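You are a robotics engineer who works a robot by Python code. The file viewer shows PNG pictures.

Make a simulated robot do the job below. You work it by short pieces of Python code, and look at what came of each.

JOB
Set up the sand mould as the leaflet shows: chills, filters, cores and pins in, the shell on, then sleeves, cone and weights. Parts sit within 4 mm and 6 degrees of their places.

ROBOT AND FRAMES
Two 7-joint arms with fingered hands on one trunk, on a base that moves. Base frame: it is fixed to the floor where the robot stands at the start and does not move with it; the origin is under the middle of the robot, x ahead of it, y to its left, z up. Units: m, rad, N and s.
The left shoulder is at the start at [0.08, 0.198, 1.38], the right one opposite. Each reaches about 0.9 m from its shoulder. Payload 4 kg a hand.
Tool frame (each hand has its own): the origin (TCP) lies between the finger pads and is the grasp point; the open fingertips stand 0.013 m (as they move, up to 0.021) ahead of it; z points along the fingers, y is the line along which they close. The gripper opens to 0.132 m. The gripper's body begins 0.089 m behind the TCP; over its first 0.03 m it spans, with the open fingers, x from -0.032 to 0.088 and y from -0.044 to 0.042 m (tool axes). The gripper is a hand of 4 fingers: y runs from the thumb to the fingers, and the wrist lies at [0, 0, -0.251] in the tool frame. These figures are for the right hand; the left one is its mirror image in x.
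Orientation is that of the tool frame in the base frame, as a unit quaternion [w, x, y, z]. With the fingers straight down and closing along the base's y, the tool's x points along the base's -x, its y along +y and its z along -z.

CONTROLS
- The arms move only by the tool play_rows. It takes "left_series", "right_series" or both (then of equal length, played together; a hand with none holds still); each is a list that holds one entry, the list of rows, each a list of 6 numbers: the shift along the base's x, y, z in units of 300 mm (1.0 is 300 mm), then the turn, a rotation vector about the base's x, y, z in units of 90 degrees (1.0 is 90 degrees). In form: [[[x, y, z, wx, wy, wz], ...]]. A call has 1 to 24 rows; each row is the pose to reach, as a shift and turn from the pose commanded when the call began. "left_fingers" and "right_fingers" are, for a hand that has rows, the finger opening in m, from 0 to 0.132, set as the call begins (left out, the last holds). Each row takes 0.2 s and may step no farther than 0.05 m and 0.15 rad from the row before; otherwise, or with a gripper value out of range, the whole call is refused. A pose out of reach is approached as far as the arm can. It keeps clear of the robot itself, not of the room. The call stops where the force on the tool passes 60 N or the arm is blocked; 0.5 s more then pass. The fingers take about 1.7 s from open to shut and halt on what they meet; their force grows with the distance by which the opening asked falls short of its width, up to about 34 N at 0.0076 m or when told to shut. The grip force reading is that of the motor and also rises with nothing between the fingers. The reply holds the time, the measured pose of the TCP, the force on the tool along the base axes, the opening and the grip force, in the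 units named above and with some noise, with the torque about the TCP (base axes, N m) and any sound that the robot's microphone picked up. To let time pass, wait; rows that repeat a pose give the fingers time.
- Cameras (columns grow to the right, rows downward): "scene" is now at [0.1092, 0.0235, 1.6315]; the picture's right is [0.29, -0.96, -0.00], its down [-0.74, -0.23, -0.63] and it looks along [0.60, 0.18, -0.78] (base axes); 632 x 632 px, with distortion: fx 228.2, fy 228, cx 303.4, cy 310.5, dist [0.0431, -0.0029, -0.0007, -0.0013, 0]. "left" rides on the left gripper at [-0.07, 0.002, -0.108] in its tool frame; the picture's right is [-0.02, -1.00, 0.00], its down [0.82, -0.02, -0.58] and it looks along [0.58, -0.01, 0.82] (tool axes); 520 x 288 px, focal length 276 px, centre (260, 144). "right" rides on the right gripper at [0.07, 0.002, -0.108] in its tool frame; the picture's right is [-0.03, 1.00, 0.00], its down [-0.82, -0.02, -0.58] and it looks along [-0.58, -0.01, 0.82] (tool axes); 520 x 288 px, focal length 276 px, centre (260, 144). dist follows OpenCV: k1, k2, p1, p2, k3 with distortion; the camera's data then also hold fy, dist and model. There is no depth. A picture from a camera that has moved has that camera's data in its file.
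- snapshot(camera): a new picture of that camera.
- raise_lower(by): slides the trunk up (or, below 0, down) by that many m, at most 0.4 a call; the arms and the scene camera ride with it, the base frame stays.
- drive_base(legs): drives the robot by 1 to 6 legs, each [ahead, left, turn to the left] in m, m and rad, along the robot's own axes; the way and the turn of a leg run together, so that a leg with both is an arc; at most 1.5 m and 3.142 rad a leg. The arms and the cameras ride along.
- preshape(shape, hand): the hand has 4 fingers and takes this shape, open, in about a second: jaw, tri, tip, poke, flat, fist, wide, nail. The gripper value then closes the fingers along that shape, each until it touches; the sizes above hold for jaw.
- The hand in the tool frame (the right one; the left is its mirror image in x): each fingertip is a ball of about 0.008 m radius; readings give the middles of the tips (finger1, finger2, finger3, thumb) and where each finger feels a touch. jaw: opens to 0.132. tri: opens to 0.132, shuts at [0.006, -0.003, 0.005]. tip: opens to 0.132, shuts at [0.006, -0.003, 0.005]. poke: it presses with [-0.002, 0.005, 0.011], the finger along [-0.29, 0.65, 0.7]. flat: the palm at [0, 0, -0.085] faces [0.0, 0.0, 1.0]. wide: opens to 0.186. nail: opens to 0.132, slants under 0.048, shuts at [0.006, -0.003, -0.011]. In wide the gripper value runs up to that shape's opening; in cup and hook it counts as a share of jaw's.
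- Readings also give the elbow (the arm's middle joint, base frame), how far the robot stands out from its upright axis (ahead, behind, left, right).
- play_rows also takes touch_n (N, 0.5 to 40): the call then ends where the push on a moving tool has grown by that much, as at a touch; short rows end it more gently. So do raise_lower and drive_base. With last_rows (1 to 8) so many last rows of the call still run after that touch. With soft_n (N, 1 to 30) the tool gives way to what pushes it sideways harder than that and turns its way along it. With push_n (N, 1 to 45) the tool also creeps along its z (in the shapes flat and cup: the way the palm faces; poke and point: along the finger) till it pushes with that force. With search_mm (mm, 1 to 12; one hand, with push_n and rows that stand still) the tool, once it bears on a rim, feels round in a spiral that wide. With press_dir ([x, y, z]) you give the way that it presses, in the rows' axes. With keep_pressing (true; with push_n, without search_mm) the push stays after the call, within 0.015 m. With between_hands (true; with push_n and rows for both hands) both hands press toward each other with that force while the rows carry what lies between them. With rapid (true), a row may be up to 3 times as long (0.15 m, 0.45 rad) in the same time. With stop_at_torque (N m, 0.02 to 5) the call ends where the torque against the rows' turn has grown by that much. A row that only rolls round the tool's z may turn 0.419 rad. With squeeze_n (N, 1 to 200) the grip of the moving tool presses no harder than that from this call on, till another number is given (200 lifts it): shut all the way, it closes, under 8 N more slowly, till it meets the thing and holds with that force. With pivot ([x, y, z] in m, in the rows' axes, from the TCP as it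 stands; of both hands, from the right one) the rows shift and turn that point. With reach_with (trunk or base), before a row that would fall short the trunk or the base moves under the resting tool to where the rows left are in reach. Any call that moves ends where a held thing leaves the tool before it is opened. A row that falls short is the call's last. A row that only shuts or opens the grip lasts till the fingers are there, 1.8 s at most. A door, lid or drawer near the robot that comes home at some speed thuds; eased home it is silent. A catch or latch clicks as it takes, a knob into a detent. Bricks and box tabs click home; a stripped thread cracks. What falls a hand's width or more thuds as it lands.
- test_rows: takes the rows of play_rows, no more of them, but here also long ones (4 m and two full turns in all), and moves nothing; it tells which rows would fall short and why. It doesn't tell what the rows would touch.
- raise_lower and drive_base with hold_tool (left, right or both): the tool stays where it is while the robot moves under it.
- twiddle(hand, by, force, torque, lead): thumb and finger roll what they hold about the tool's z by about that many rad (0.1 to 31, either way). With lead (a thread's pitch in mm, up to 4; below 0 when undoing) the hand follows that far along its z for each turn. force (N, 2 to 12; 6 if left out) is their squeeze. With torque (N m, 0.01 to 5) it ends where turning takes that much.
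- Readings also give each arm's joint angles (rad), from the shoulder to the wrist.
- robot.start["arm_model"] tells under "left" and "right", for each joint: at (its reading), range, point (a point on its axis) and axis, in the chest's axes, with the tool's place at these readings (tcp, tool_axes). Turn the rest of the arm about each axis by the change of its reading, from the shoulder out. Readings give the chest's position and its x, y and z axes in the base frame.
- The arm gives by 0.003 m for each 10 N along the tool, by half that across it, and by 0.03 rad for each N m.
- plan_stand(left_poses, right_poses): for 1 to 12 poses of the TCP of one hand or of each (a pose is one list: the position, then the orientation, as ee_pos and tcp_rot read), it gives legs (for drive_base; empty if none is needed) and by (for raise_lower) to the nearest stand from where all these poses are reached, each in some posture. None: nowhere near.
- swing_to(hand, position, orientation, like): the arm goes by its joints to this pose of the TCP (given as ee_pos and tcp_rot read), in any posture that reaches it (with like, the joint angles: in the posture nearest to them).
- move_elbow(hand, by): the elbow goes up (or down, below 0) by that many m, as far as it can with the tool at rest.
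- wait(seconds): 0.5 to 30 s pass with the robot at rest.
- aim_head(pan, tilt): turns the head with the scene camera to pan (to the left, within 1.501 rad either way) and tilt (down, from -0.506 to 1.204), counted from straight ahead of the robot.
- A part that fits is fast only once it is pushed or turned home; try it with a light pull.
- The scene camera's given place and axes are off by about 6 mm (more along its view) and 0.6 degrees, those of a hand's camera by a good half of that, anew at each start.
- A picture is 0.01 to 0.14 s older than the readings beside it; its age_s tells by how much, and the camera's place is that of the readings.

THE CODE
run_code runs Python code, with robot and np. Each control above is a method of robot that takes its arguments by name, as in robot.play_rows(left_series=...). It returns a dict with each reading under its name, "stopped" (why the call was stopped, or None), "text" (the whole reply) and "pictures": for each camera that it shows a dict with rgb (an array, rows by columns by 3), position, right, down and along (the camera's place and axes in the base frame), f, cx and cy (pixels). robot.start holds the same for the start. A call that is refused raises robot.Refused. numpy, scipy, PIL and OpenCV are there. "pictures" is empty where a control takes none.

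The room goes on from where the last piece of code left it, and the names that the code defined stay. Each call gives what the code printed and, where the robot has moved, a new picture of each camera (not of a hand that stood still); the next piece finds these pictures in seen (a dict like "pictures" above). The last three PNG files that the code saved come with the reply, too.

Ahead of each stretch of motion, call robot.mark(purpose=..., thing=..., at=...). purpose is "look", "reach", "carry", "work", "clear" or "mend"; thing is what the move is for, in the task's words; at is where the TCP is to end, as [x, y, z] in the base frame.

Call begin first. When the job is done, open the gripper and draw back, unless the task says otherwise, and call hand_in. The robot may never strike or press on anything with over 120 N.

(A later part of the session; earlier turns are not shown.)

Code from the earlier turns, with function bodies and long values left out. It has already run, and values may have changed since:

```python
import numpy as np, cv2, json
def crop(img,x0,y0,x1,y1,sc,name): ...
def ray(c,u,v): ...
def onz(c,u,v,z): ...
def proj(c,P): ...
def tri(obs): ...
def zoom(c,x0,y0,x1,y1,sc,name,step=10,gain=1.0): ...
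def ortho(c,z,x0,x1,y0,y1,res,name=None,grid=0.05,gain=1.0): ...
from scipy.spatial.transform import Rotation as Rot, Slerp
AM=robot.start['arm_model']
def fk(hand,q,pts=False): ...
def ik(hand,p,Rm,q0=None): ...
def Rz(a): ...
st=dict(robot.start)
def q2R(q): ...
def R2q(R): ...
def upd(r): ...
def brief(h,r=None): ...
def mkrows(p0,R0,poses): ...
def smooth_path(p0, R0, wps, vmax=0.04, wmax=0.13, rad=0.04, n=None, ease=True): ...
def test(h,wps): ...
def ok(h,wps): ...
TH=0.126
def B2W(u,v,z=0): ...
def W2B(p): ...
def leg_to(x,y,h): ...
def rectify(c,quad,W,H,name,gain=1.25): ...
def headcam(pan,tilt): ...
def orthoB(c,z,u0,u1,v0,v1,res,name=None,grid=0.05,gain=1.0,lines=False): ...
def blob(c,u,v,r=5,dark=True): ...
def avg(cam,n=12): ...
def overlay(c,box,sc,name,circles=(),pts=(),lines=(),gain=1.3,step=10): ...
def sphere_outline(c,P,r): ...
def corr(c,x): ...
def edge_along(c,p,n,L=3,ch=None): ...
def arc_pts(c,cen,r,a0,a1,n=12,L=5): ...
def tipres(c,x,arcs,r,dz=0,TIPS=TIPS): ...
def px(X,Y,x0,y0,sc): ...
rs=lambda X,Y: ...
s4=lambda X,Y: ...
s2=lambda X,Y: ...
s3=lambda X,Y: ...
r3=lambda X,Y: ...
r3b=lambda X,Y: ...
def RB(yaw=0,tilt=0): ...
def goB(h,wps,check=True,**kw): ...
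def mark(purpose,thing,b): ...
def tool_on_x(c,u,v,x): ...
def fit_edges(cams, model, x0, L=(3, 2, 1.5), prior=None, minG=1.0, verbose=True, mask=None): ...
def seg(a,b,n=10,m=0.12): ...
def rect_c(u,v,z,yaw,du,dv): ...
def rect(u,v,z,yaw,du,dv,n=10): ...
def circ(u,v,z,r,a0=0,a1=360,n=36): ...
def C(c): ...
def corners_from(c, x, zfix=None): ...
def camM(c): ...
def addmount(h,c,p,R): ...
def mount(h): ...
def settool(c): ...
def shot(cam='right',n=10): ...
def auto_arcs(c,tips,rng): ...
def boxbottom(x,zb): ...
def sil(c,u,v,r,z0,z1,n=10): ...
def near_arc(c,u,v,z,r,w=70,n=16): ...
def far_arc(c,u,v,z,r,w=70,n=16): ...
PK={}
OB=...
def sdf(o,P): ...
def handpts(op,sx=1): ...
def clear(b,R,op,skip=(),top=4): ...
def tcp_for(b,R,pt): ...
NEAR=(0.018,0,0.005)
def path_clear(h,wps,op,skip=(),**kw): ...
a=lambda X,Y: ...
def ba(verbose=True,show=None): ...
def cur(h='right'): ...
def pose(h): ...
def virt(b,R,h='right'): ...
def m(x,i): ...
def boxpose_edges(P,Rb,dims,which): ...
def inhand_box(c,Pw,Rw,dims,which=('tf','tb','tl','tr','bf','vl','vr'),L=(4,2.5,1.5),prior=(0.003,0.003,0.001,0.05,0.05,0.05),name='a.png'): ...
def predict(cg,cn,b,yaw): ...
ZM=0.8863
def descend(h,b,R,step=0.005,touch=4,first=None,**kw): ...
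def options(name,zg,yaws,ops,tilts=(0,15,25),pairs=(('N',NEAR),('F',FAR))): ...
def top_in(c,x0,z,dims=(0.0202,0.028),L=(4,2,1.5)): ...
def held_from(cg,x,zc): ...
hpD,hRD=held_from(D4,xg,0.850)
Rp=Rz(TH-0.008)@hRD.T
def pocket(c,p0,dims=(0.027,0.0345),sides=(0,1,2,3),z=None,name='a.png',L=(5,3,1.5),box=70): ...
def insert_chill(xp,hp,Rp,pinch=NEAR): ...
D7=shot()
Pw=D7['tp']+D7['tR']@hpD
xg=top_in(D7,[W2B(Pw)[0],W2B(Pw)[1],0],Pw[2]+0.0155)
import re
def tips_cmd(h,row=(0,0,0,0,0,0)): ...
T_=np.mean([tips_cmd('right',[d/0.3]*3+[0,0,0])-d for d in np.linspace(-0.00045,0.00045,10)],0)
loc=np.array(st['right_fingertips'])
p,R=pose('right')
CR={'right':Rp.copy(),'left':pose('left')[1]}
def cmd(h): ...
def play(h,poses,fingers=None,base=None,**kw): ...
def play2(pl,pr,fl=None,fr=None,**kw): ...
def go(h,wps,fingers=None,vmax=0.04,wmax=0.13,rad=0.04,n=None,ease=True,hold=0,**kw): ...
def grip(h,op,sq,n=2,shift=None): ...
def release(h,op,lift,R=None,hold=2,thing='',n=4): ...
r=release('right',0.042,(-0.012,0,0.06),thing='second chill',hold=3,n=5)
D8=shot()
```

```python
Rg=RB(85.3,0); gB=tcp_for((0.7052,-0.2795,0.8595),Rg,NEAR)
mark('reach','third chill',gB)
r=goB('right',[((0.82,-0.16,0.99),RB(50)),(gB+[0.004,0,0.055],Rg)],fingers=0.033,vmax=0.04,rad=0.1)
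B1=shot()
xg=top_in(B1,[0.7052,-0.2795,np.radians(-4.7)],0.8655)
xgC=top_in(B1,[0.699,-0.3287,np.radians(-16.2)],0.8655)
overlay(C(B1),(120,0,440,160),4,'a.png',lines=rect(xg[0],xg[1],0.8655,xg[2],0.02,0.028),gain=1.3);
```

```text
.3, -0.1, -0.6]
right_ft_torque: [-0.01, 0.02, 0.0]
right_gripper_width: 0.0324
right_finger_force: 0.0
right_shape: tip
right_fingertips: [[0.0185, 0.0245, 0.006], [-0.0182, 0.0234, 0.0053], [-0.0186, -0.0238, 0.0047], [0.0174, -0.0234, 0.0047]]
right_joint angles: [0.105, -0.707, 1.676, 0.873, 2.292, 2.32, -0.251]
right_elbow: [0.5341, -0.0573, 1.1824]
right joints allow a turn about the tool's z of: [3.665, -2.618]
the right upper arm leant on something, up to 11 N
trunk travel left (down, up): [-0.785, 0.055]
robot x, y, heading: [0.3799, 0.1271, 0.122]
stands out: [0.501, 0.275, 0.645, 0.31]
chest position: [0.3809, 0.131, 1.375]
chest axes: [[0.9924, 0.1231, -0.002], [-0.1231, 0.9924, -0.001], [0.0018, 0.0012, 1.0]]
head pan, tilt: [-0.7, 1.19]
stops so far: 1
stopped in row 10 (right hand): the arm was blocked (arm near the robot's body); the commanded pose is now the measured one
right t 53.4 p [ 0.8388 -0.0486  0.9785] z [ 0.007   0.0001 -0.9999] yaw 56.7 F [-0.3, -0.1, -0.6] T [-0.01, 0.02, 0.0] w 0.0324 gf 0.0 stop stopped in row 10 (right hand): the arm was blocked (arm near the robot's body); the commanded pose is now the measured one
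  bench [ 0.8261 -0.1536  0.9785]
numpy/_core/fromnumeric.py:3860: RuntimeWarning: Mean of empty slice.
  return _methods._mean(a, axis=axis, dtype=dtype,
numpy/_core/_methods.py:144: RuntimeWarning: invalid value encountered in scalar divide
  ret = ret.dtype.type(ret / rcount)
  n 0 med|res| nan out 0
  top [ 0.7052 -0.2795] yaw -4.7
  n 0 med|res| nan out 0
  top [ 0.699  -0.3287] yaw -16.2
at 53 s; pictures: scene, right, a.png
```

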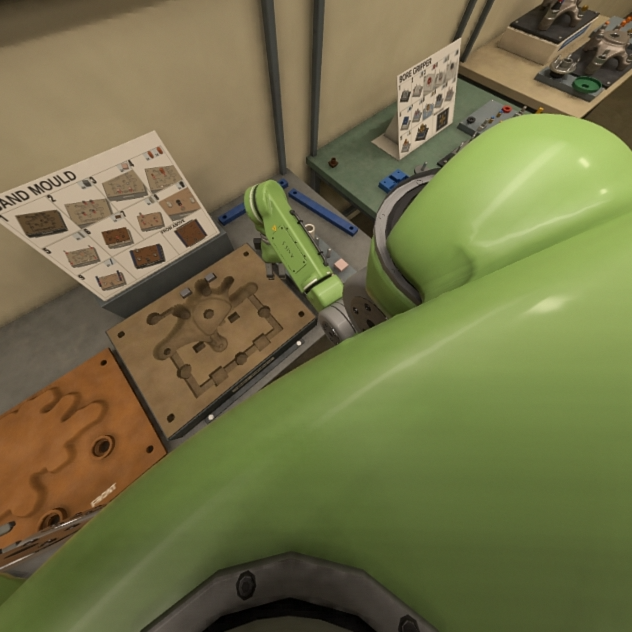

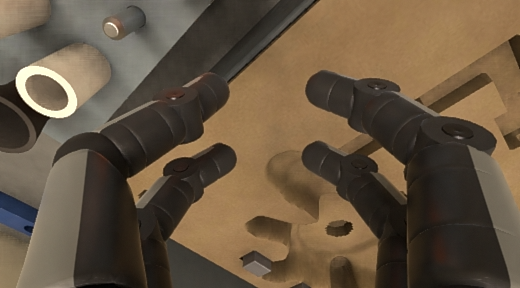

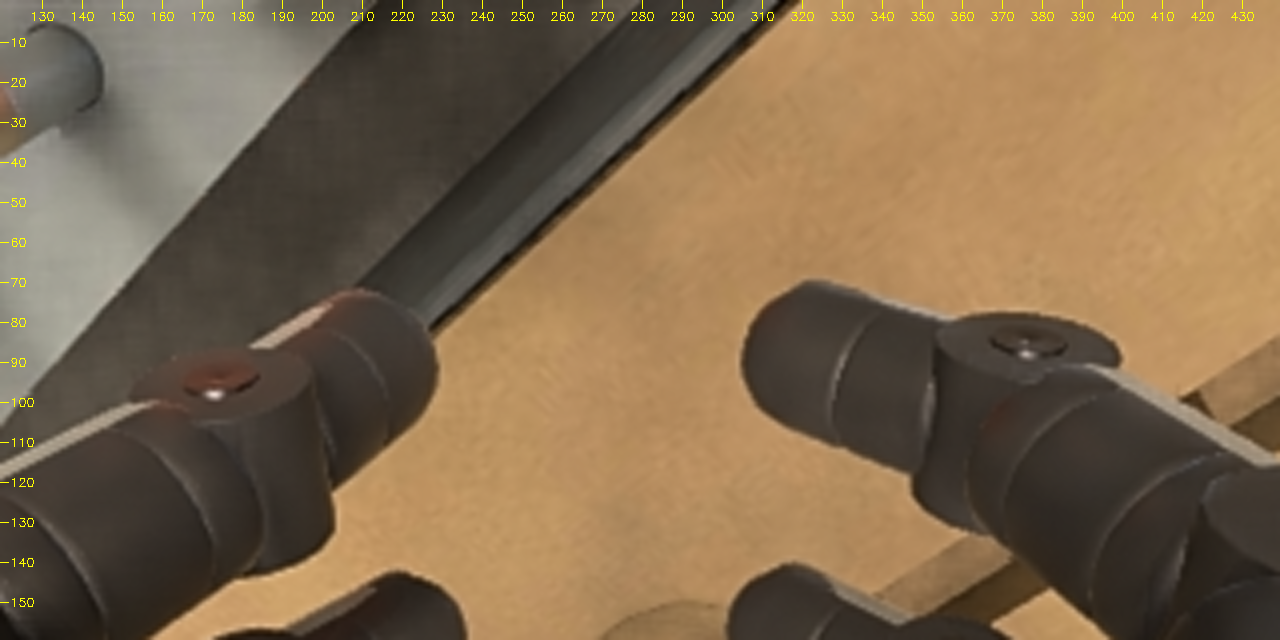

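```python
def chest(): return np.array(st['chest position']),np.array(st['chest axes']).T
def planar(h,p,R,s):
    # j1, j2, j3, j4 and elbow height for a forearm pitch sum s
    c,Rc=chest(); w=Rc.T@(p-R[:,2]*0.251-c)-np.array([0.0777,-0.1977 if h=='right' else 0.1973,0.0002])
    r=np.hypot(w[0],w[1]); j1=np.arctan2(w[1],w[0])*(-1 if h=='right' else 1)
    a=s-0.116; e=np.array([r-0.307*np.sin(a),w[2]+0.307*np.cos(a)]); D=np.linalg.norm(e)
    if D>0.339: return None
    A=np.arccos((0.168**2+D*D-0.1717**2)/(2*0.168*D)); B=np.arccos((0.1717**2+D*D-0.168**2)/(2*0.1717*D)); ph=np.arctan2(e[0],-e[1])
    j2=ph-A; j3=A+B-0.212
    return np.round([j1,j2,j3,s-j2-j3,c[2]+e[1]],3)
p,R=pose('right'); print(st['right_joint angles'],planar('right',p,R,1.842))
for s in (1.85,1.9,1.95,2.0,2.04):
    print(s,planar('right',p,R,s),planar('right',B2W(*gB)+[0,0,0.055],Rg,s),planar('right',B2W(*gB),Rg,s))
```

```text
[0.105, -0.707, 1.676, 0.873, 2.292, 2.32, -0.251] [ 0.103 -0.696  1.675  0.863  1.182]
1.85 [ 0.103 -0.688  1.657  0.881  1.18 ] [ 0.551 -0.83   1.226  1.455  1.121] [ 0.551 -0.507  0.625  1.732  1.066]
1.9 [ 0.103 -0.634  1.543  0.992  1.165] [ 0.551 -0.744  1.089  1.556  1.106] [ 0.551 -0.368  0.374  1.893  1.051]
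1.95 [ 0.103 -0.574  1.422  1.102  1.15 ] [ 0.551 -0.651  0.939  1.662  1.091] None
2.0 [ 0.103 -0.506  1.294  1.212  1.135] [ 0.551 -0.549  0.772  1.776  1.076] None
2.04 [ 0.103 -0.447  1.186  1.302  1.124] [ 0.551 -0.456  0.619  1.877  1.064] None
at 53 s; pictures: none, as the robot has not moved
```

```python
robot.mark(purpose='mend',thing='room for the right arm',at=[float(x) for x in pose('right')[0]])
r=upd(robot.raise_lower(by=0.05,hold_tool='right')); brief('right'); print(st['right_joint angles'],st['chest position'],st['trunk travel left (down, up)'],r['text'][-300:])
q=st['right_joint angles']; s=sum(q[1:4]); print(s)
for s in (1.7,1.75,1.8,1.85,1.9):
    print(s,planar('right',B2W(0.78,-0.22,0.965),Rg,s),planar('right',B2W(*gB)+[0,0,0.055],Rg,s),planar('right',B2W(*gB),Rg,s))
```

```text
right t 54.9 p [ 0.8368 -0.0488  0.9792] z [ 0.0057  0.0016 -0.9999] yaw 56.7 F [-0.4, -0.2, -0.7] T [-0.02, 0.02, -0.01] w 0.0324 gf 0.0 stop None
[0.105, -0.67, 1.543, 0.887, 2.381, 2.182, -0.162] [0.3792, 0.1307, 1.4208] [-0.835, 0.005] k travel left (down, up): [-0.835, 0.005]
robot x, y, heading: [0.3799, 0.1271, 0.122]
stands out: [0.5, 0.275, 0.645, 0.31]
chest position: [0.3792, 0.1307, 1.4208]
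chest axes: [[0.9924, 0.1232, -0.0011], [-0.1232, 0.9924, -0.0008], [0.001, 0.0009, 1.0]]
head pan, tilt: [-0.7, 1.19]
stops so far: 1
1.7599999999999998
1.7 [ 0.321 -0.822  1.598  0.924  1.212] [ 0.548 -0.839  1.222  1.317  1.166] [ 0.548 -0.513  0.619  1.594  1.111]
1.75 [ 0.321 -0.765  1.48   1.035  1.197] [ 0.548 -0.758  1.08   1.428  1.151] [ 0.548 -0.374  0.357  1.767  1.096]
1.8 [ 0.321 -0.702  1.356  1.146  1.181] [ 0.548 -0.669  0.924  1.545  1.136] None
1.85 [ 0.321 -0.632  1.224  1.258  1.166] [ 0.548 -0.568  0.748  1.67   1.121] None
1.9 [ 0.321 -0.554  1.081  1.373  1.151] [ 0.548 -0.448  0.537  1.811  1.105] None
at 55 s; pictures: scene, left
```

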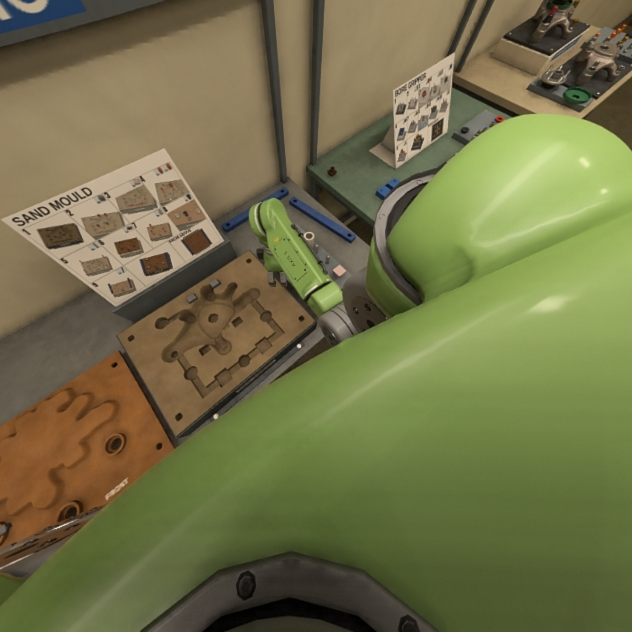

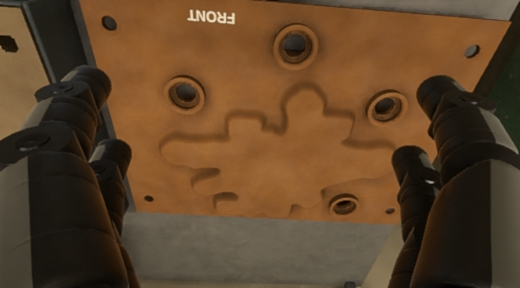

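```python
def jac(h,q):
    m=AM[h]; R=np.eye(3); t=np.zeros(3); P=[];A=[]
    for i in range(7):
        a=np.array(m['axis'][i]);a=a/np.linalg.norm(a);p=np.array(m['point'][i]); P.append(R@p+t); A.append(R@a)
        Ri=Rot.from_rotvec(a*(q[i]-m['at'][i])).as_matrix(); t=R@(p-Ri@p)+t; R=R@Ri
    T=R@np.array(m['tcp'])+t; Q=R@np.array(m['tool_axes']).T
    return T,Q,np.array([np.r_[np.cross(a,T-p),a] for a,p in zip(A,P)]).T
def emu(h,q,poses,ch=None,sub=4):
    c,Rc=chest() if ch is None else ch; q=np.array(q,float); out=[]; lo,hi=np.array(AM[h]['range']).T
    for p,R in poses:
        pt=Rc.T@(p-c); Rt=Rc.T@R
        for k in range(8):
            T,Q,J=jac(h,q); e=np.r_[pt-T,Rot.from_matrix(Rt@Q.T).as_rotvec()]
            free=np.ones(7,bool)
            for _ in range(3):
                Jf=J*free; dq=Jf.T@np.linalg.solve(Jf@Jf.T+1e-5*np.eye(6),e)*(0.35 if k<3 else 1)
                bad=((q+dq>hi)&(dq>0))|((q+dq<lo)&(dq<0))
                if not bad.any(): break
                free&=~bad
            q=q+dq
        out.append(q.copy())
    return np.array(out)
p,R=pose('right')
print(emu('right',[0.105,-0.707,1.676,0.873,2.292,2.32,-0.251],[(p+[0,0,0.045-0.009*i],R) for i in range(6)])[-1],st['right_joint angles'])
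# earlier check: first hover to first grasp
ch0=(np.array([0.3793,0.13,1.38]),chest()[1])
ps=smooth_path(B2W(0.755,-0.249,0.94),RB(19),[(B2W(0.7644,-0.2483,0.8704),RB(19.4,20))],n=10)
print(emu('right',[0.429,-0.66,1.197,1.384,2.169,2.482,-0.168],ps,ch0)[-1],[0.644,-0.637,0.77,1.628,2.826,1.894,0.014])
ps=smooth_path(B2W(1.0417,-0.3304,0.9357),RB(-35.9,-2),[(B2W(1.02,-0.32,1.0),RB(-33,-2)),(B2W(1.005,-0.13,1.0),RB(-10,-2)),(B2W(1.0125,-0.0164,0.9373),RB(-0.3,-2))],n=20)
print(emu('right',[0.358,1.237,-0.096,0.22,2.641,1.674,1.335],ps,ch0)[-1],[-0.183,0.503,0.752,0.365,2.466,2.032,1.08])
```

```text
[ 0.104  -0.6629  1.533   0.8913  2.3739  2.1889 -0.168 ] [0.105, -0.67, 1.543, 0.887, 2.381, 2.182, -0.162]
[ 0.6413 -0.64    0.7888  1.6097  2.8218  1.8963  0.006 ] [0.644, -0.637, 0.77, 1.628, 2.826, 1.894, 0.014]
[-0.1824  0.5435  0.8627  0.098   2.555   1.866   1.1619] [-0.183, 0.503, 0.752, 0.365, 2.466, 2.032, 1.08]
at 55 s; pictures: none, as the robot has not moved
```

```python
def predict_j(h,wps,q=None,start=None,**kw):
    p0,R0=pose(h) if start is None else start
    ps=smooth_path(p0,R0,[(B2W(*w[0]),w[1]) for w in wps],n=30,**kw)
    Q=emu(h,st[h+'_joint angles'] if q is None else q,ps); return Q
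def summ(Q): return 'j2min %.2f j3 %.2f..%.2f j4min %.2f |j5|max %.2f |j6|max %.2f j7 %.2f..%.2f end %s'%(Q[:,1].min(),Q[:,2].min(),Q[:,2].max(),Q[:,3].min(),np.abs(Q[:,4]).max(),np.abs(Q[:,5]).max(),Q[:,6].min(),Q[:,6].max(),np.round(Q[-1],2))
def with_elbow(h,q,dz):
    q=np.array(q,float); p,R=pose(h); z0=fk(h,q,True)[2][3][2]
    for i in range(200):
        T,Q,J=jac(h,q); n=np.linalg.svd(J)[2][-1]; z=fk(h,q,True)[2][3][2]
        if abs(z-z0-dz)<0.0015: break
        g=fk(h,q+1e-3*n,True)[2][3][2]-z; q=q+0.01*n*np.sign(g*(z0+dz-z))
    return emu(h,q,[(p,R)])[-1]
w=[((0.76,-0.225,0.965),RB(75)),(gB+[0.004,0,0.055],Rg),(gB,Rg)]
for dz in (0,-0.04,-0.06,-0.08):
    q=with_elbow('right',st['right_joint angles'],dz); print(dz,np.round(q,2),summ(predict_j('right',w,q)))
```

```text
0 [ 0.1  -0.67  1.54  0.88  2.38  2.18 -0.16] j2min -1.01 j3 1.43..1.64 j4min 0.89 |j5|max 2.61 |j6|max 2.18 j7 -1.05..-0.19 end [ 0.55 -0.92  1.43  0.93  2.61  1.73 -1.  ]
-0.04 [ 0.1  -0.52  1.22  1.18  2.23  2.4  -0.31] j2min -0.83 j3 1.09..1.31 j4min 1.18 |j5|max 2.53 |j6|max 2.40 j7 -1.15..-0.33 end [ 0.55 -0.76  1.09  1.24  2.53  1.91 -1.08]
-0.06 [ 0.1  -0.42  1.03  1.34  2.13  2.54 -0.41] j2min -0.71 j3 0.88..1.12 j4min 1.34 |j5|max 2.48 |j6|max 2.53 j7 -1.22..-0.43 end [ 0.55 -0.65  0.88  1.41  2.48  2.   -1.13]
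-0.08 [ 0.1  -0.29  0.79  1.52  1.99  2.71 -0.55] j2min -0.57 j3 0.62..0.89 j4min 1.52 |j5|max 2.42 |j6|max 2.70 j7 -1.30..-0.57 end [ 0.55 -0.51  0.62  1.6   2.42  2.1  -1.19]
at 55 s; pictures: none, as the robot has not moved
```

```python
r=upd(robot.move_elbow(hand='right',by=-0.08)); print(st['right_joint angles'],st['right_elbow'],r['stopped'])
CR['right']=pose('right')[1]
def goB(h,wps,check=True,j2lim=-0.68,**kw):
    W=[(B2W(*w[0]),w[1]) for w in wps]
    if check:
        p0,R0=cmd(h); ps=smooth_path(p0,R0,W,kw.get('vmax',0.04),kw.get('wmax',0.13),kw.get('rad',0.04),kw.get('n'),kw.get('ease',True))
        Q=emu(h,st[h+'_joint angles'],ps); print('  pred',summ(Q))
        if Q[:,1].min()<j2lim: raise Exception('j2 too low')
        if len(ps)>24: ps=[ps[int(i)] for i in np.linspace(0,len(ps)-1,24)]
        t=robot.test_rows(**{h+'_series':[mkrows(p0,R0,ps)]})['text']
        if not t.startswith('every row'): raise Exception(t)
    r=go(h,W,**kw); print('  bench',W2B(pose(h)[0]),'aim',np.array(wps[-1][0]),'q',st[h+'_joint angles'])
    for l in r['text'].split('\n'):
        if any(k in l for k in ('leant','heard','sound','thud','click','struck','slip','left the')): print('  !!',l)
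    return r
mark('reach','third chill',gB)
r=goB('right',[((0.76,-0.225,0.965),RB(75)),(gB+[0.004,0,0.055],Rg)],vmax=0.03,rad=0.06)
B1=shot()
xg=top_in(B1,[0.7052,-0.2795,np.radians(-4.7)],0.8655)
overlay(C(B1),(120,0,440,160),4,'a.png',lines=rect(xg[0],xg[1],0.8655,xg[2],0.02,0.028),gain=1.3);
```

```text
[0.105, -0.332, 0.862, 1.477, 2.035, 2.656, -0.508] [0.5459, -0.0551, 1.1346] None
  pred j2min -0.63 j3 0.86..0.96 j4min 1.48 |j5|max 2.30 |j6|max 2.64 j7 -1.30..-0.59 end [ 0.54 -0.63  0.86  1.59  2.3   2.3  -1.3 ]
right t 59.0 p [ 0.7372 -0.1711  0.9186] z [-0.0003  0.0029 -1.    ] yaw 92.4 F [-0.9, -0.4, 0.5] T [0.0, 0.03, -0.01] w 0.0324 gf 0.1 stop None
  bench [ 0.7098 -0.2624  0.9186] aim [ 0.7107 -0.2616  0.9195] q [0.545, -0.627, 0.864, 1.585, 2.3, 2.306, -1.306]
  n 40 med|res| 0.31 out 1
  top [ 0.7042 -0.2788] yaw -4.8
at 59 s; pictures: scene, right, a.png
```

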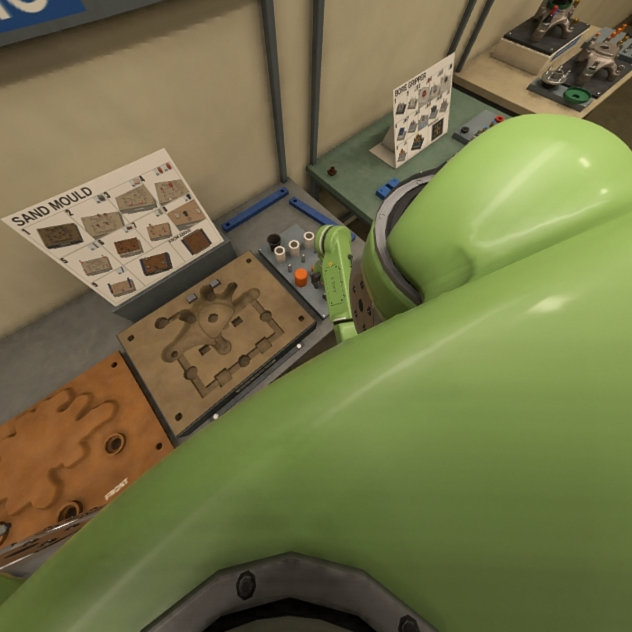

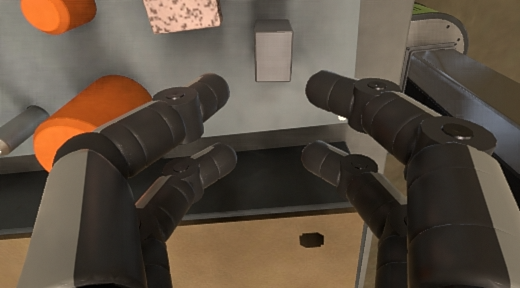

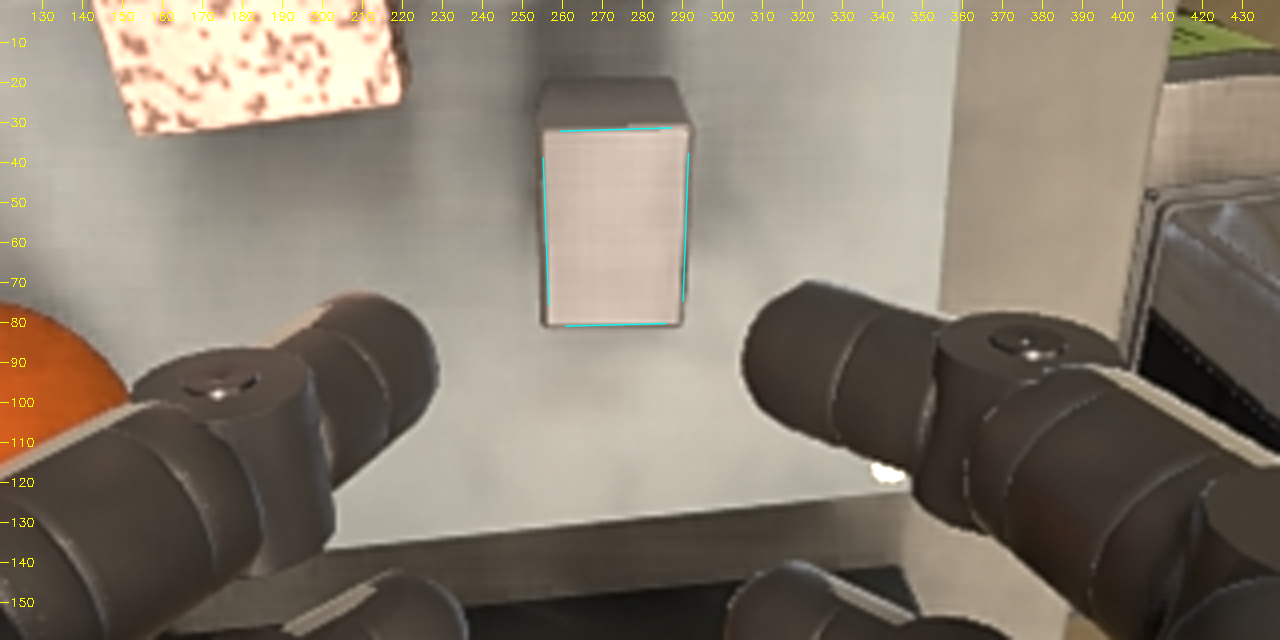

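```python
Rg=RB(85.2,0); gB=tcp_for((0.7044,-0.279,0.8595),Rg,NEAR)
r=goB('right',[(gB+[0,0,0.025],Rg),(gB,Rg)],vmax=0.016,rad=0.015)
r=grip('right',0.01,18)
B2=shot()
xg=top_in(B2,[0.7044,-0.279,np.radians(-4.8)],0.8655)
hpB,hRB=held_from(B2,xg,0.850); print(hpB)
overlay(C(B2),(180,0,360,160),5,'a.png',lines=rect(xg[0],xg[1],0.8655,xg[2],0.02,0.028),gain=1.3);
Rp=Rz(TH-0.008)@hRB.T
for off in [(-0.04,-0.01),(0.04,-0.01),(0,-0.045)]:
    hov=tcp_for((0.809+off[0],0.1854+off[1],ZM+0.016+0.022),Rp,hpB)
    print(off,np.round(proj(virt(hov,Rp),np.array(rect_c(0.809,0.1854,ZM,0,0.026,0.034)))).tolist())
```

```text
pred j2min -0.61 j3 0.70..0.83 j4min 1.54 |j5|max 2.44 |j6|max 2.26 j7 -1.28..-1.17 end [ 0.55 -0.56  0.7   1.54  2.44  2.07 -1.17]
right t 60.4 p [ 0.7319 -0.1716  0.8635] z [-0.0007  0.0032 -0.9999] yaw 92.5 F [0.1, -0.3, 0.1] T [-0.02, -0.02, 0.0] w 0.0324 gf 0.0 stop None
  bench [ 0.7046 -0.2622  0.8635] aim [ 0.7059 -0.2611  0.8645] q [0.553, -0.562, 0.7, 1.548, 2.438, 2.082, -1.178]
right t 61.6 p [ 0.7318 -0.1715  0.8637] z [ 0.0004  0.0026 -1.    ] yaw 92.5 F [-0.4, -0.1, 0.3] T [0.03, -0.01, 0.0] w 0.0172 gf 17.3 stop None
  tips [[0.0184, 0.0161, 0.0036], [-0.0184, 0.0046, 0.0017], [-0.0177, -0.0052, 0.0011], [0.0183, -0.016, 0.0035]] touch [[0.0174, 0.0116, 0.0035], None, None, [0.018, -0.0111, 0.0036]]
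  n 40 med|res| 0.43 out 9
  top [ 0.7032 -0.2788] yaw -3.4
[ 0.0167 -0.      0.0136]
(-0.04, -0.01) [[217.0, 49.0], [225.0, 104.0], [184.0, 106.0], [171.0, 52.0]]
(0.04, -0.01) [[362.0, 41.0], [354.0, 97.0], [311.0, 99.0], [314.0, 43.0]]
(0, -0.045) [[289.0, 102.0], [289.0, 146.0], [252.0, 148.0], [247.0, 104.0]]
at 62 s; pictures: scene, right, a.png
```

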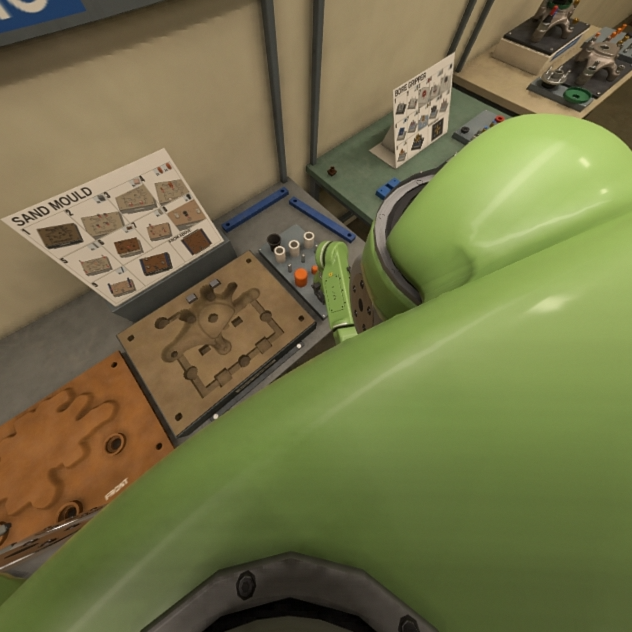

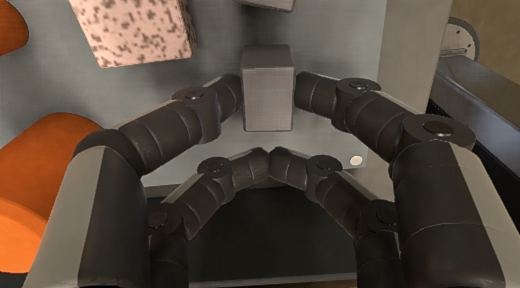

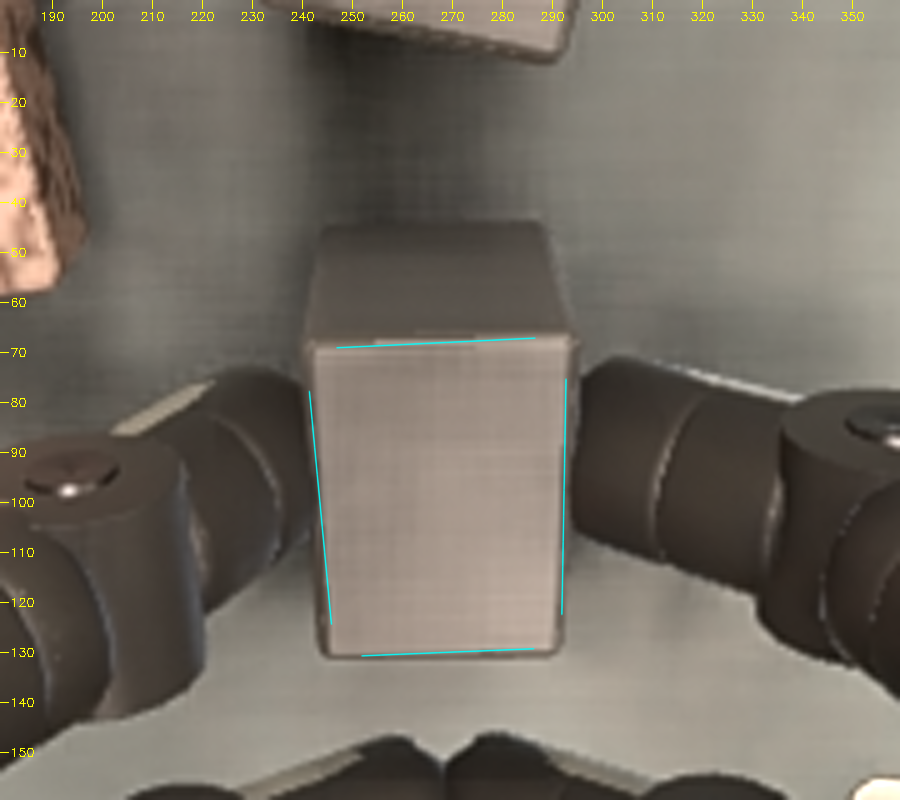

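```python
xg[2]=np.radians(-4.3); hpB,hRB=held_from(B2,xg,0.850); Rp=Rz(TH-0.008)@hRB.T
hov=tcp_for((0.809-0.04,0.1854+0.0,ZM+0.016+0.028),Rp,hpB)
print(np.round(proj(virt(hov,Rp),np.array(rect_c(0.809,0.1854,ZM,0,0.026,0.034)))).tolist())
mark('carry','third chill to the front left pocket',(0.809,0.202,0.90))
r=goB('right',[((0.706,-0.262,0.925),Rg),((0.75,-0.20,0.97),Rp),((0.77,0.05,0.97),Rp),(hov,Rp)],vmax=0.04,rad=0.04)
B3=shot()
xp=pocket(B3,(0.809,0.1854))
```

```text
[[216.0, 27.0], [224.0, 84.0], [182.0, 86.0], [170.0, 29.0]]
  pred j2min -0.65 j3 0.52..1.00 j4min 1.30 |j5|max 2.39 |j6|max 2.62 j7 -1.30..-0.09 end [-0.82  0.07  0.52  1.3   2.23  2.41 -0.09]
right t 65.4 p [0.7355 0.2954 0.9443] z [-0.001  0.003 -1.   ] yaw 96.3 F [0.3, -0.3, -1.3] T [0.03, 0.02, -0.05] w 0.0172 gf 18.0 stop None
  bench [0.7668 0.2006 0.9443] aim [0.7692 0.2021 0.944 ] q [-0.82, 0.065, 0.52, 1.314, 2.215, 2.429, -0.096]
  n 39 med|res| 0.27 out 5
  pocket [0.8078 0.1845] was [0.809  0.1854]
at 65 s; pictures: scene, right, a.png
```

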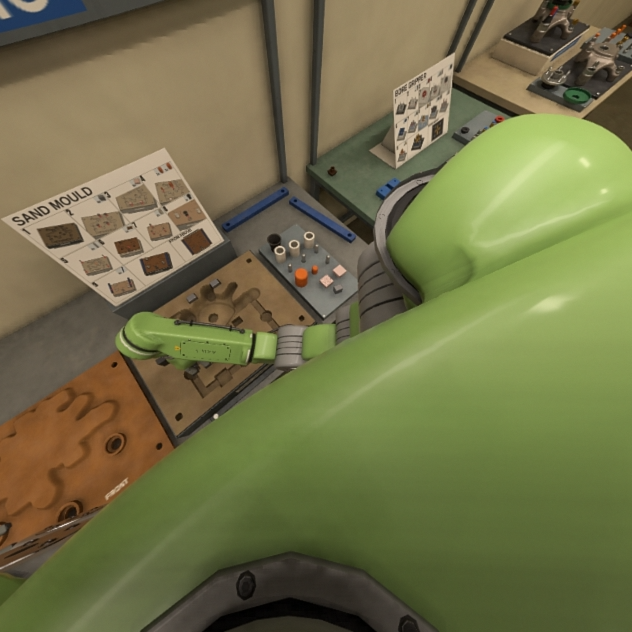

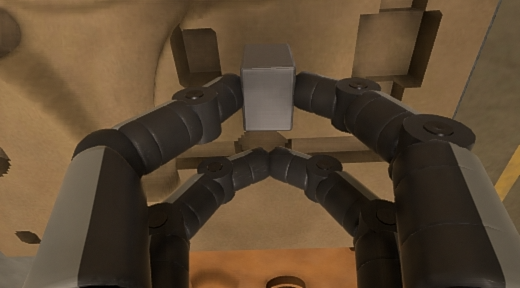

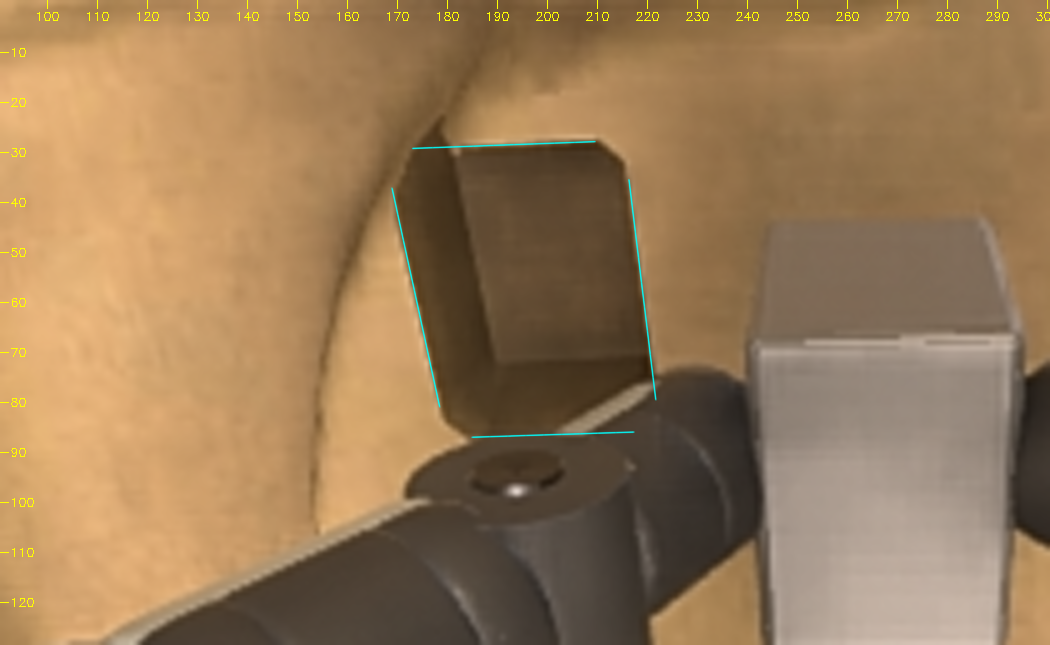

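```python
def descend(h,b,R,step=0.005,touch=4,comp=0.5,**kw):
    p0,R0=cmd(h); pm,_=pose(h); e=pm-p0; p1=B2W(*b)-comp*np.array([e[0],e[1],0]); n=max(2,int(np.ceil(abs(p1[2]-p0[2])/step)))
    print('  track err mm',np.round(W2B(e)*1000,1))
    ps=[]
    for i in range(1,n+1):
        p=p1.copy(); p[2]=p0[2]+(p1[2]-p0[2])*i/n; ps.append((p,R))
    r=play(h,ps[:24],base=(p0,R0),touch_n=touch,**kw); brief(h); print('  at',W2B(pose(h)[0]),'aim',np.array(b)); return r
xfL=pocket(B3,PK['fL'],dims=(0.0445,0.0445),name='b.png')
r=insert_chill(xp,hpB,Rp)
B4=shot(); overlay(C(B4),(190,10,350,140),7,'a.png',lines=rect(xp[0],xp[1],ZM,-0.008,0.027,0.0345),gain=1.5);
```

```text
n 40 med|res| 0.32 out 6
  pocket [0.6926 0.1855] was [0.6928 0.1862]
  pred j2min 0.09 j3 0.40..0.50 j4min 1.20 |j5|max 2.33 |j6|max 2.40 j7 -0.09..-0.05 end [-0.75  0.2   0.4   1.2   2.33  2.27 -0.05]
right t 66.8 p [0.7752 0.3011 0.9225] z [-0.0026  0.003  -0.9999] yaw 96.4 F [-0.5, 0.8, -2.2] T [0.06, -0.01, -0.05] w 0.0172 gf 18.2 stop None
  bench [0.8069 0.2013 0.9225] aim [0.808  0.2011 0.9221] q [-0.757, 0.19, 0.408, 1.211, 2.325, 2.271, -0.049]
  track err mm [-0.7  0.2  0.5]
right t 68.0 p [0.776  0.3004 0.9153] z [-0.0019  0.0035 -0.9999] yaw 96.3 F [-0.8, -0.3, -0.8] T [-0.01, -0.02, 0.02] w 0.0174 gf 17.8 stop stopped in row 4 (right hand): the force on the tool changed by as much as was asked; the commanded pose now lies on the row's line, as far along as the tool got
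  at [0.8076 0.2005 0.9153] aim [0.808  0.2011 0.9011]
at 68 s; pictures: scene, right, b.png, a.png
```

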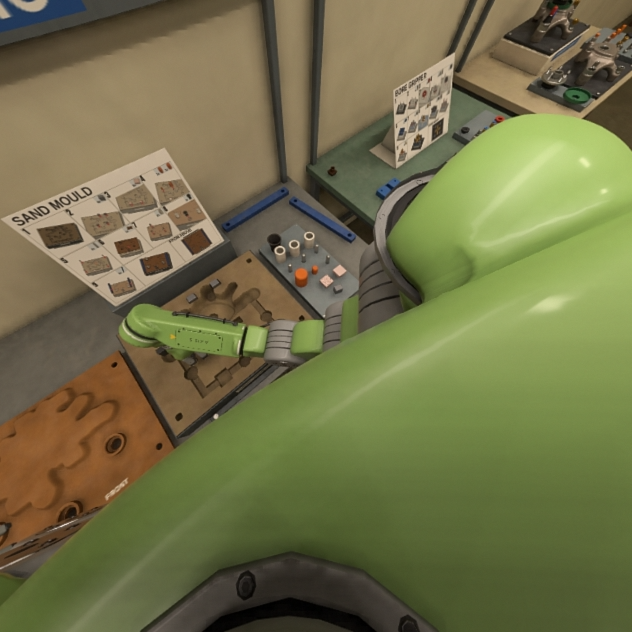

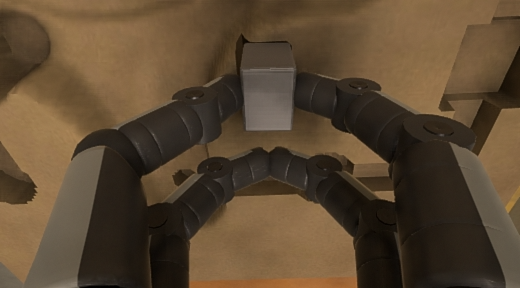

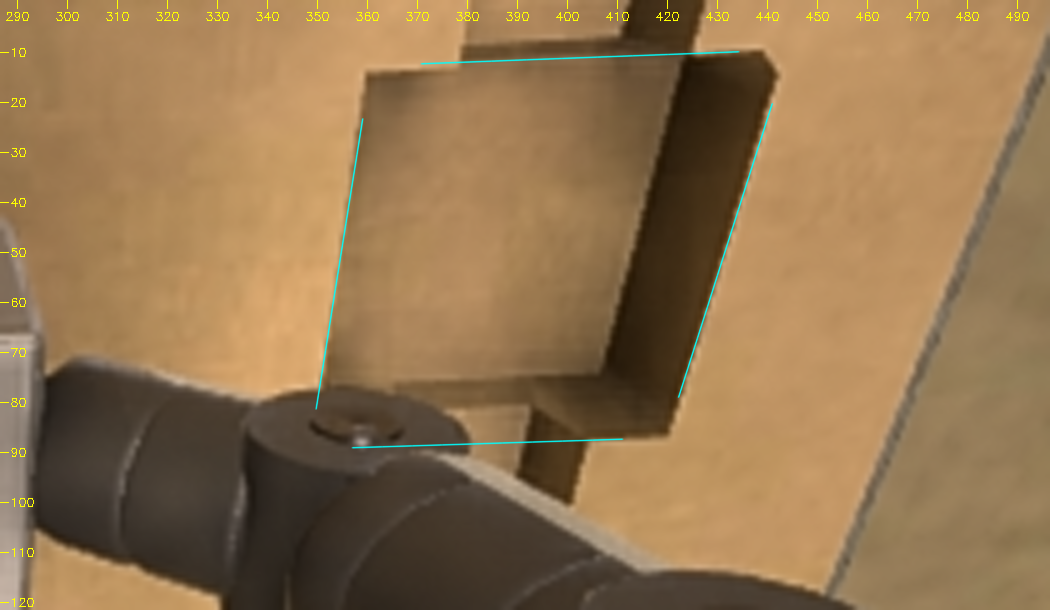

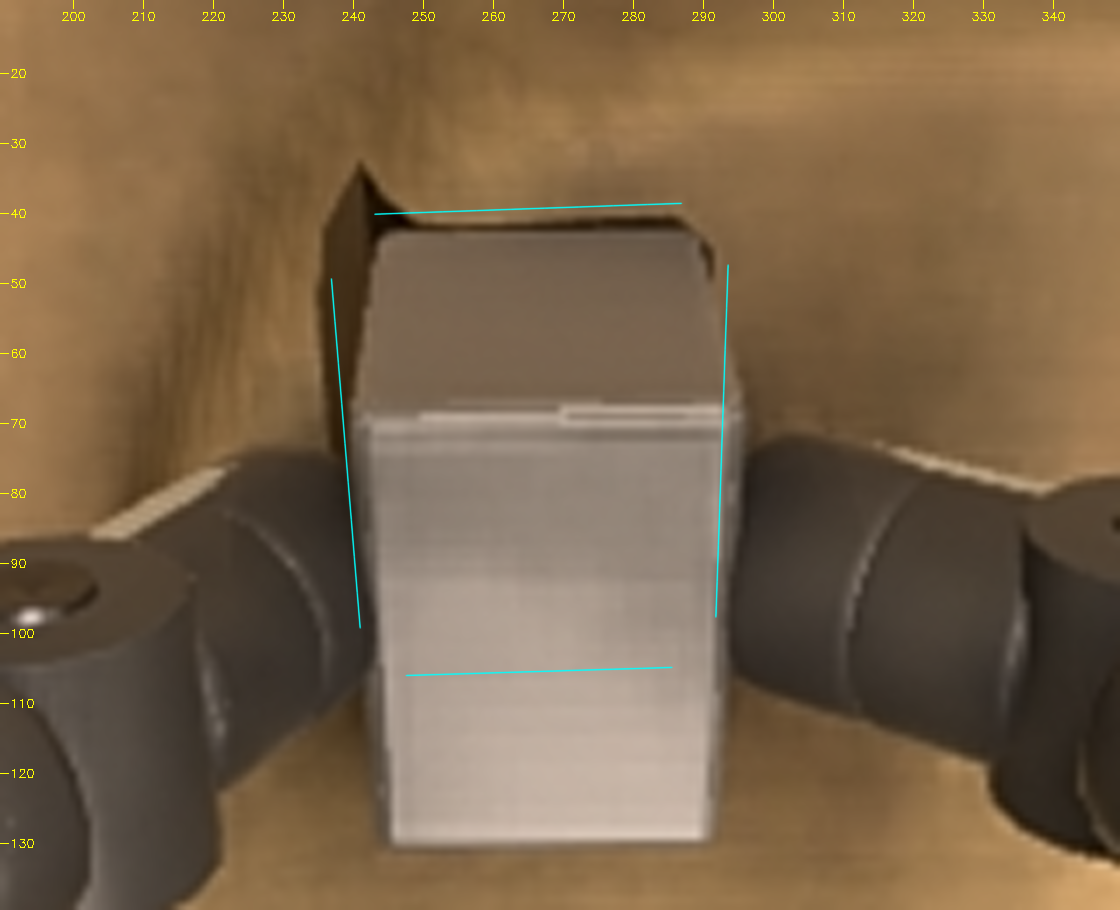

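```python
p0,R0_=cmd('right'); pm=W2B(pose('right')[0]); print(W2B(p0),pm)
tg=np.array([pm[0]+0.0015,pm[1]+0.0016,0.9011])
robot.mark(purpose='mend',thing='third chill off the rim',at=[float(x) for x in B2W(*tg)])
ps=[(B2W(tg[0],tg[1],z),Rp) for z in (0.917,0.916,0.912,0.908,0.904,0.9011)]
r=play('right',ps,touch_n=5); brief('right'); print(W2B(pose('right')[0]))
B5=shot(); overlay(C(B5),(190,10,350,140),7,'a.png',lines=rect(xp[0],xp[1],ZM,-0.008,0.027,0.0345),gain=1.5);
```

```text
[0.8087 0.201  0.915 ] [0.8076 0.2005 0.9153]
right t 69.5 p [0.7775 0.3024 0.913 ] z [-0.0031  0.003  -1.    ] yaw 96.4 F [-1.1, 1.9, -1.0] T [0.05, -0.01, 0.01] w 0.0173 gf 18.3 stop stopped in row 5 (right hand): the force on the tool changed by as much as was asked; the commanded pose now lies on the row's line, as far along as the tool got
[0.8094 0.2023 0.913 ]
at 69 s; pictures: scene, a.png
```

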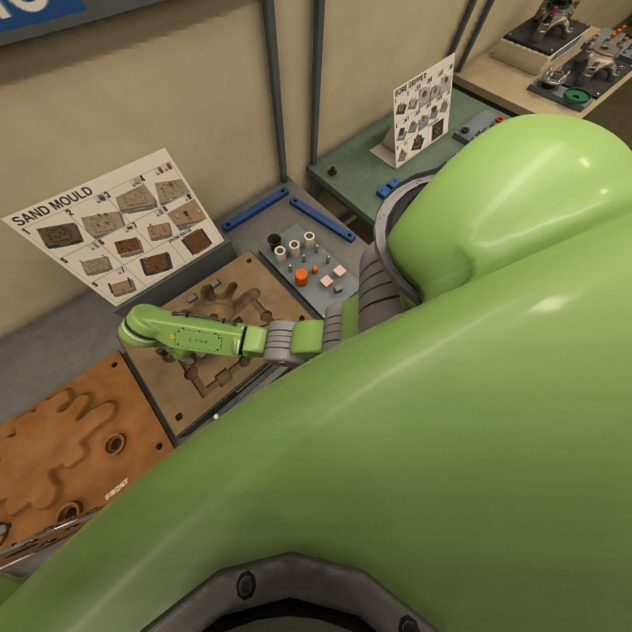

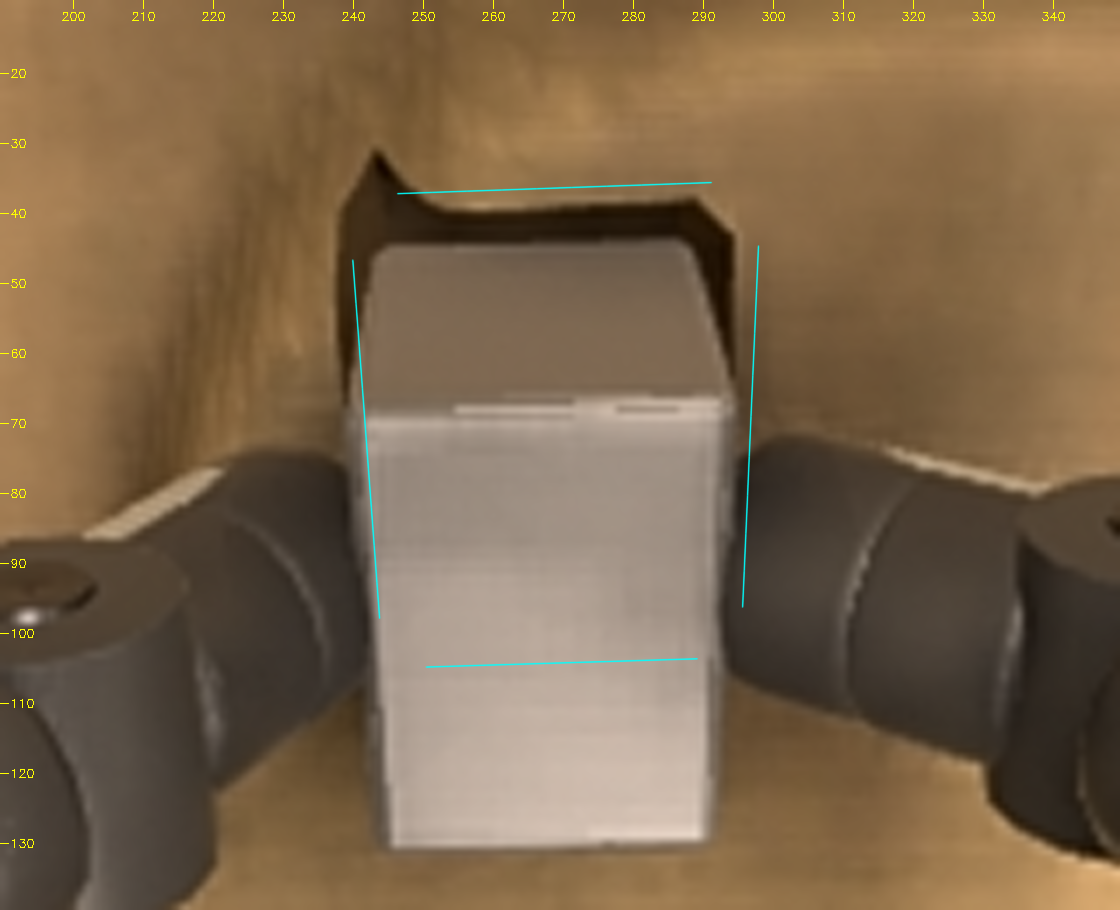

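```python
r=upd(robot.wait(seconds=0.6)); print([l for l in r['text'].split('\n') if l.startswith('right')])
print(W2B(cmd('right')[0]),W2B(pose('right')[0]))
```

```text
['right_ee_pos: [0.7784, 0.3032, 0.9136]', 'right_tcp_rot: [-0.001, 0.745, -0.667, -0.003]', 'right_force: [0.2, 0.4, -1.1]', 'right_mean force: [-0.29, 0.45, -0.97]', 'right_ft_torque: [0.04, 0.02, 0.01]', 'right_gripper_width: 0.0173', 'right_finger_force: 18.3', 'right_shape: tip', 'right_fingertips: [[0.0184, 0.0161, 0.0036], [-0.0184, 0.0046, 0.0017], [-0.0177, -0.0052, 0.0011], [0.0183, -0.016, 0.0035]]', 'right_touch: [[0.0183, 0.0108, 0.0042], -, -, [0.0178, -0.0113, 0.0033]]', 'right_joint angles: [-0.756, 0.204, 0.384, 1.199, 2.351, 2.231, -0.024]', 'right_elbow: [0.5802, 0.0663, 1.1365]']
[0.8088 0.2023 0.914 ] [0.809  0.2025 0.9132]
at 70 s; pictures: scene
```

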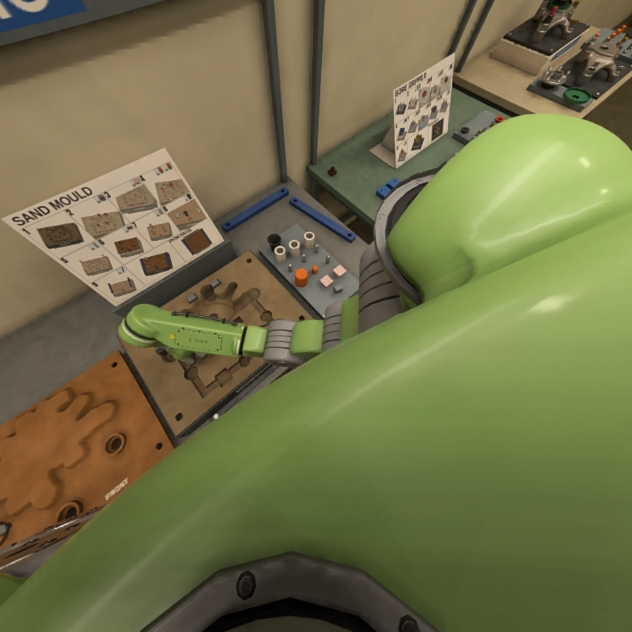

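```python
ps=[(B2W(0.8088,0.2011,z),Rp) for z in (0.9145,0.912,0.908,0.904,0.9011)]
r=play('right',ps,touch_n=6); brief('right'); print(W2B(pose('right')[0]))
B6=shot(); overlay(C(B6),(190,10,350,140),7,'a.png',lines=rect(xp[0],xp[1],ZM,-0.008,0.027,0.0345),gain=1.5);
```

```text
right t 71.4 p [0.7769 0.3008 0.9006] z [ 0.      0.0031 -1.0001] yaw 96.5 F [0.8, 3.7, -1.2] T [0.04, -0.03, 0.07] w 0.0173 gf 18.4 stop None
[0.8086 0.2008 0.9006]
at 71 s; pictures: scene, right, a.png
```

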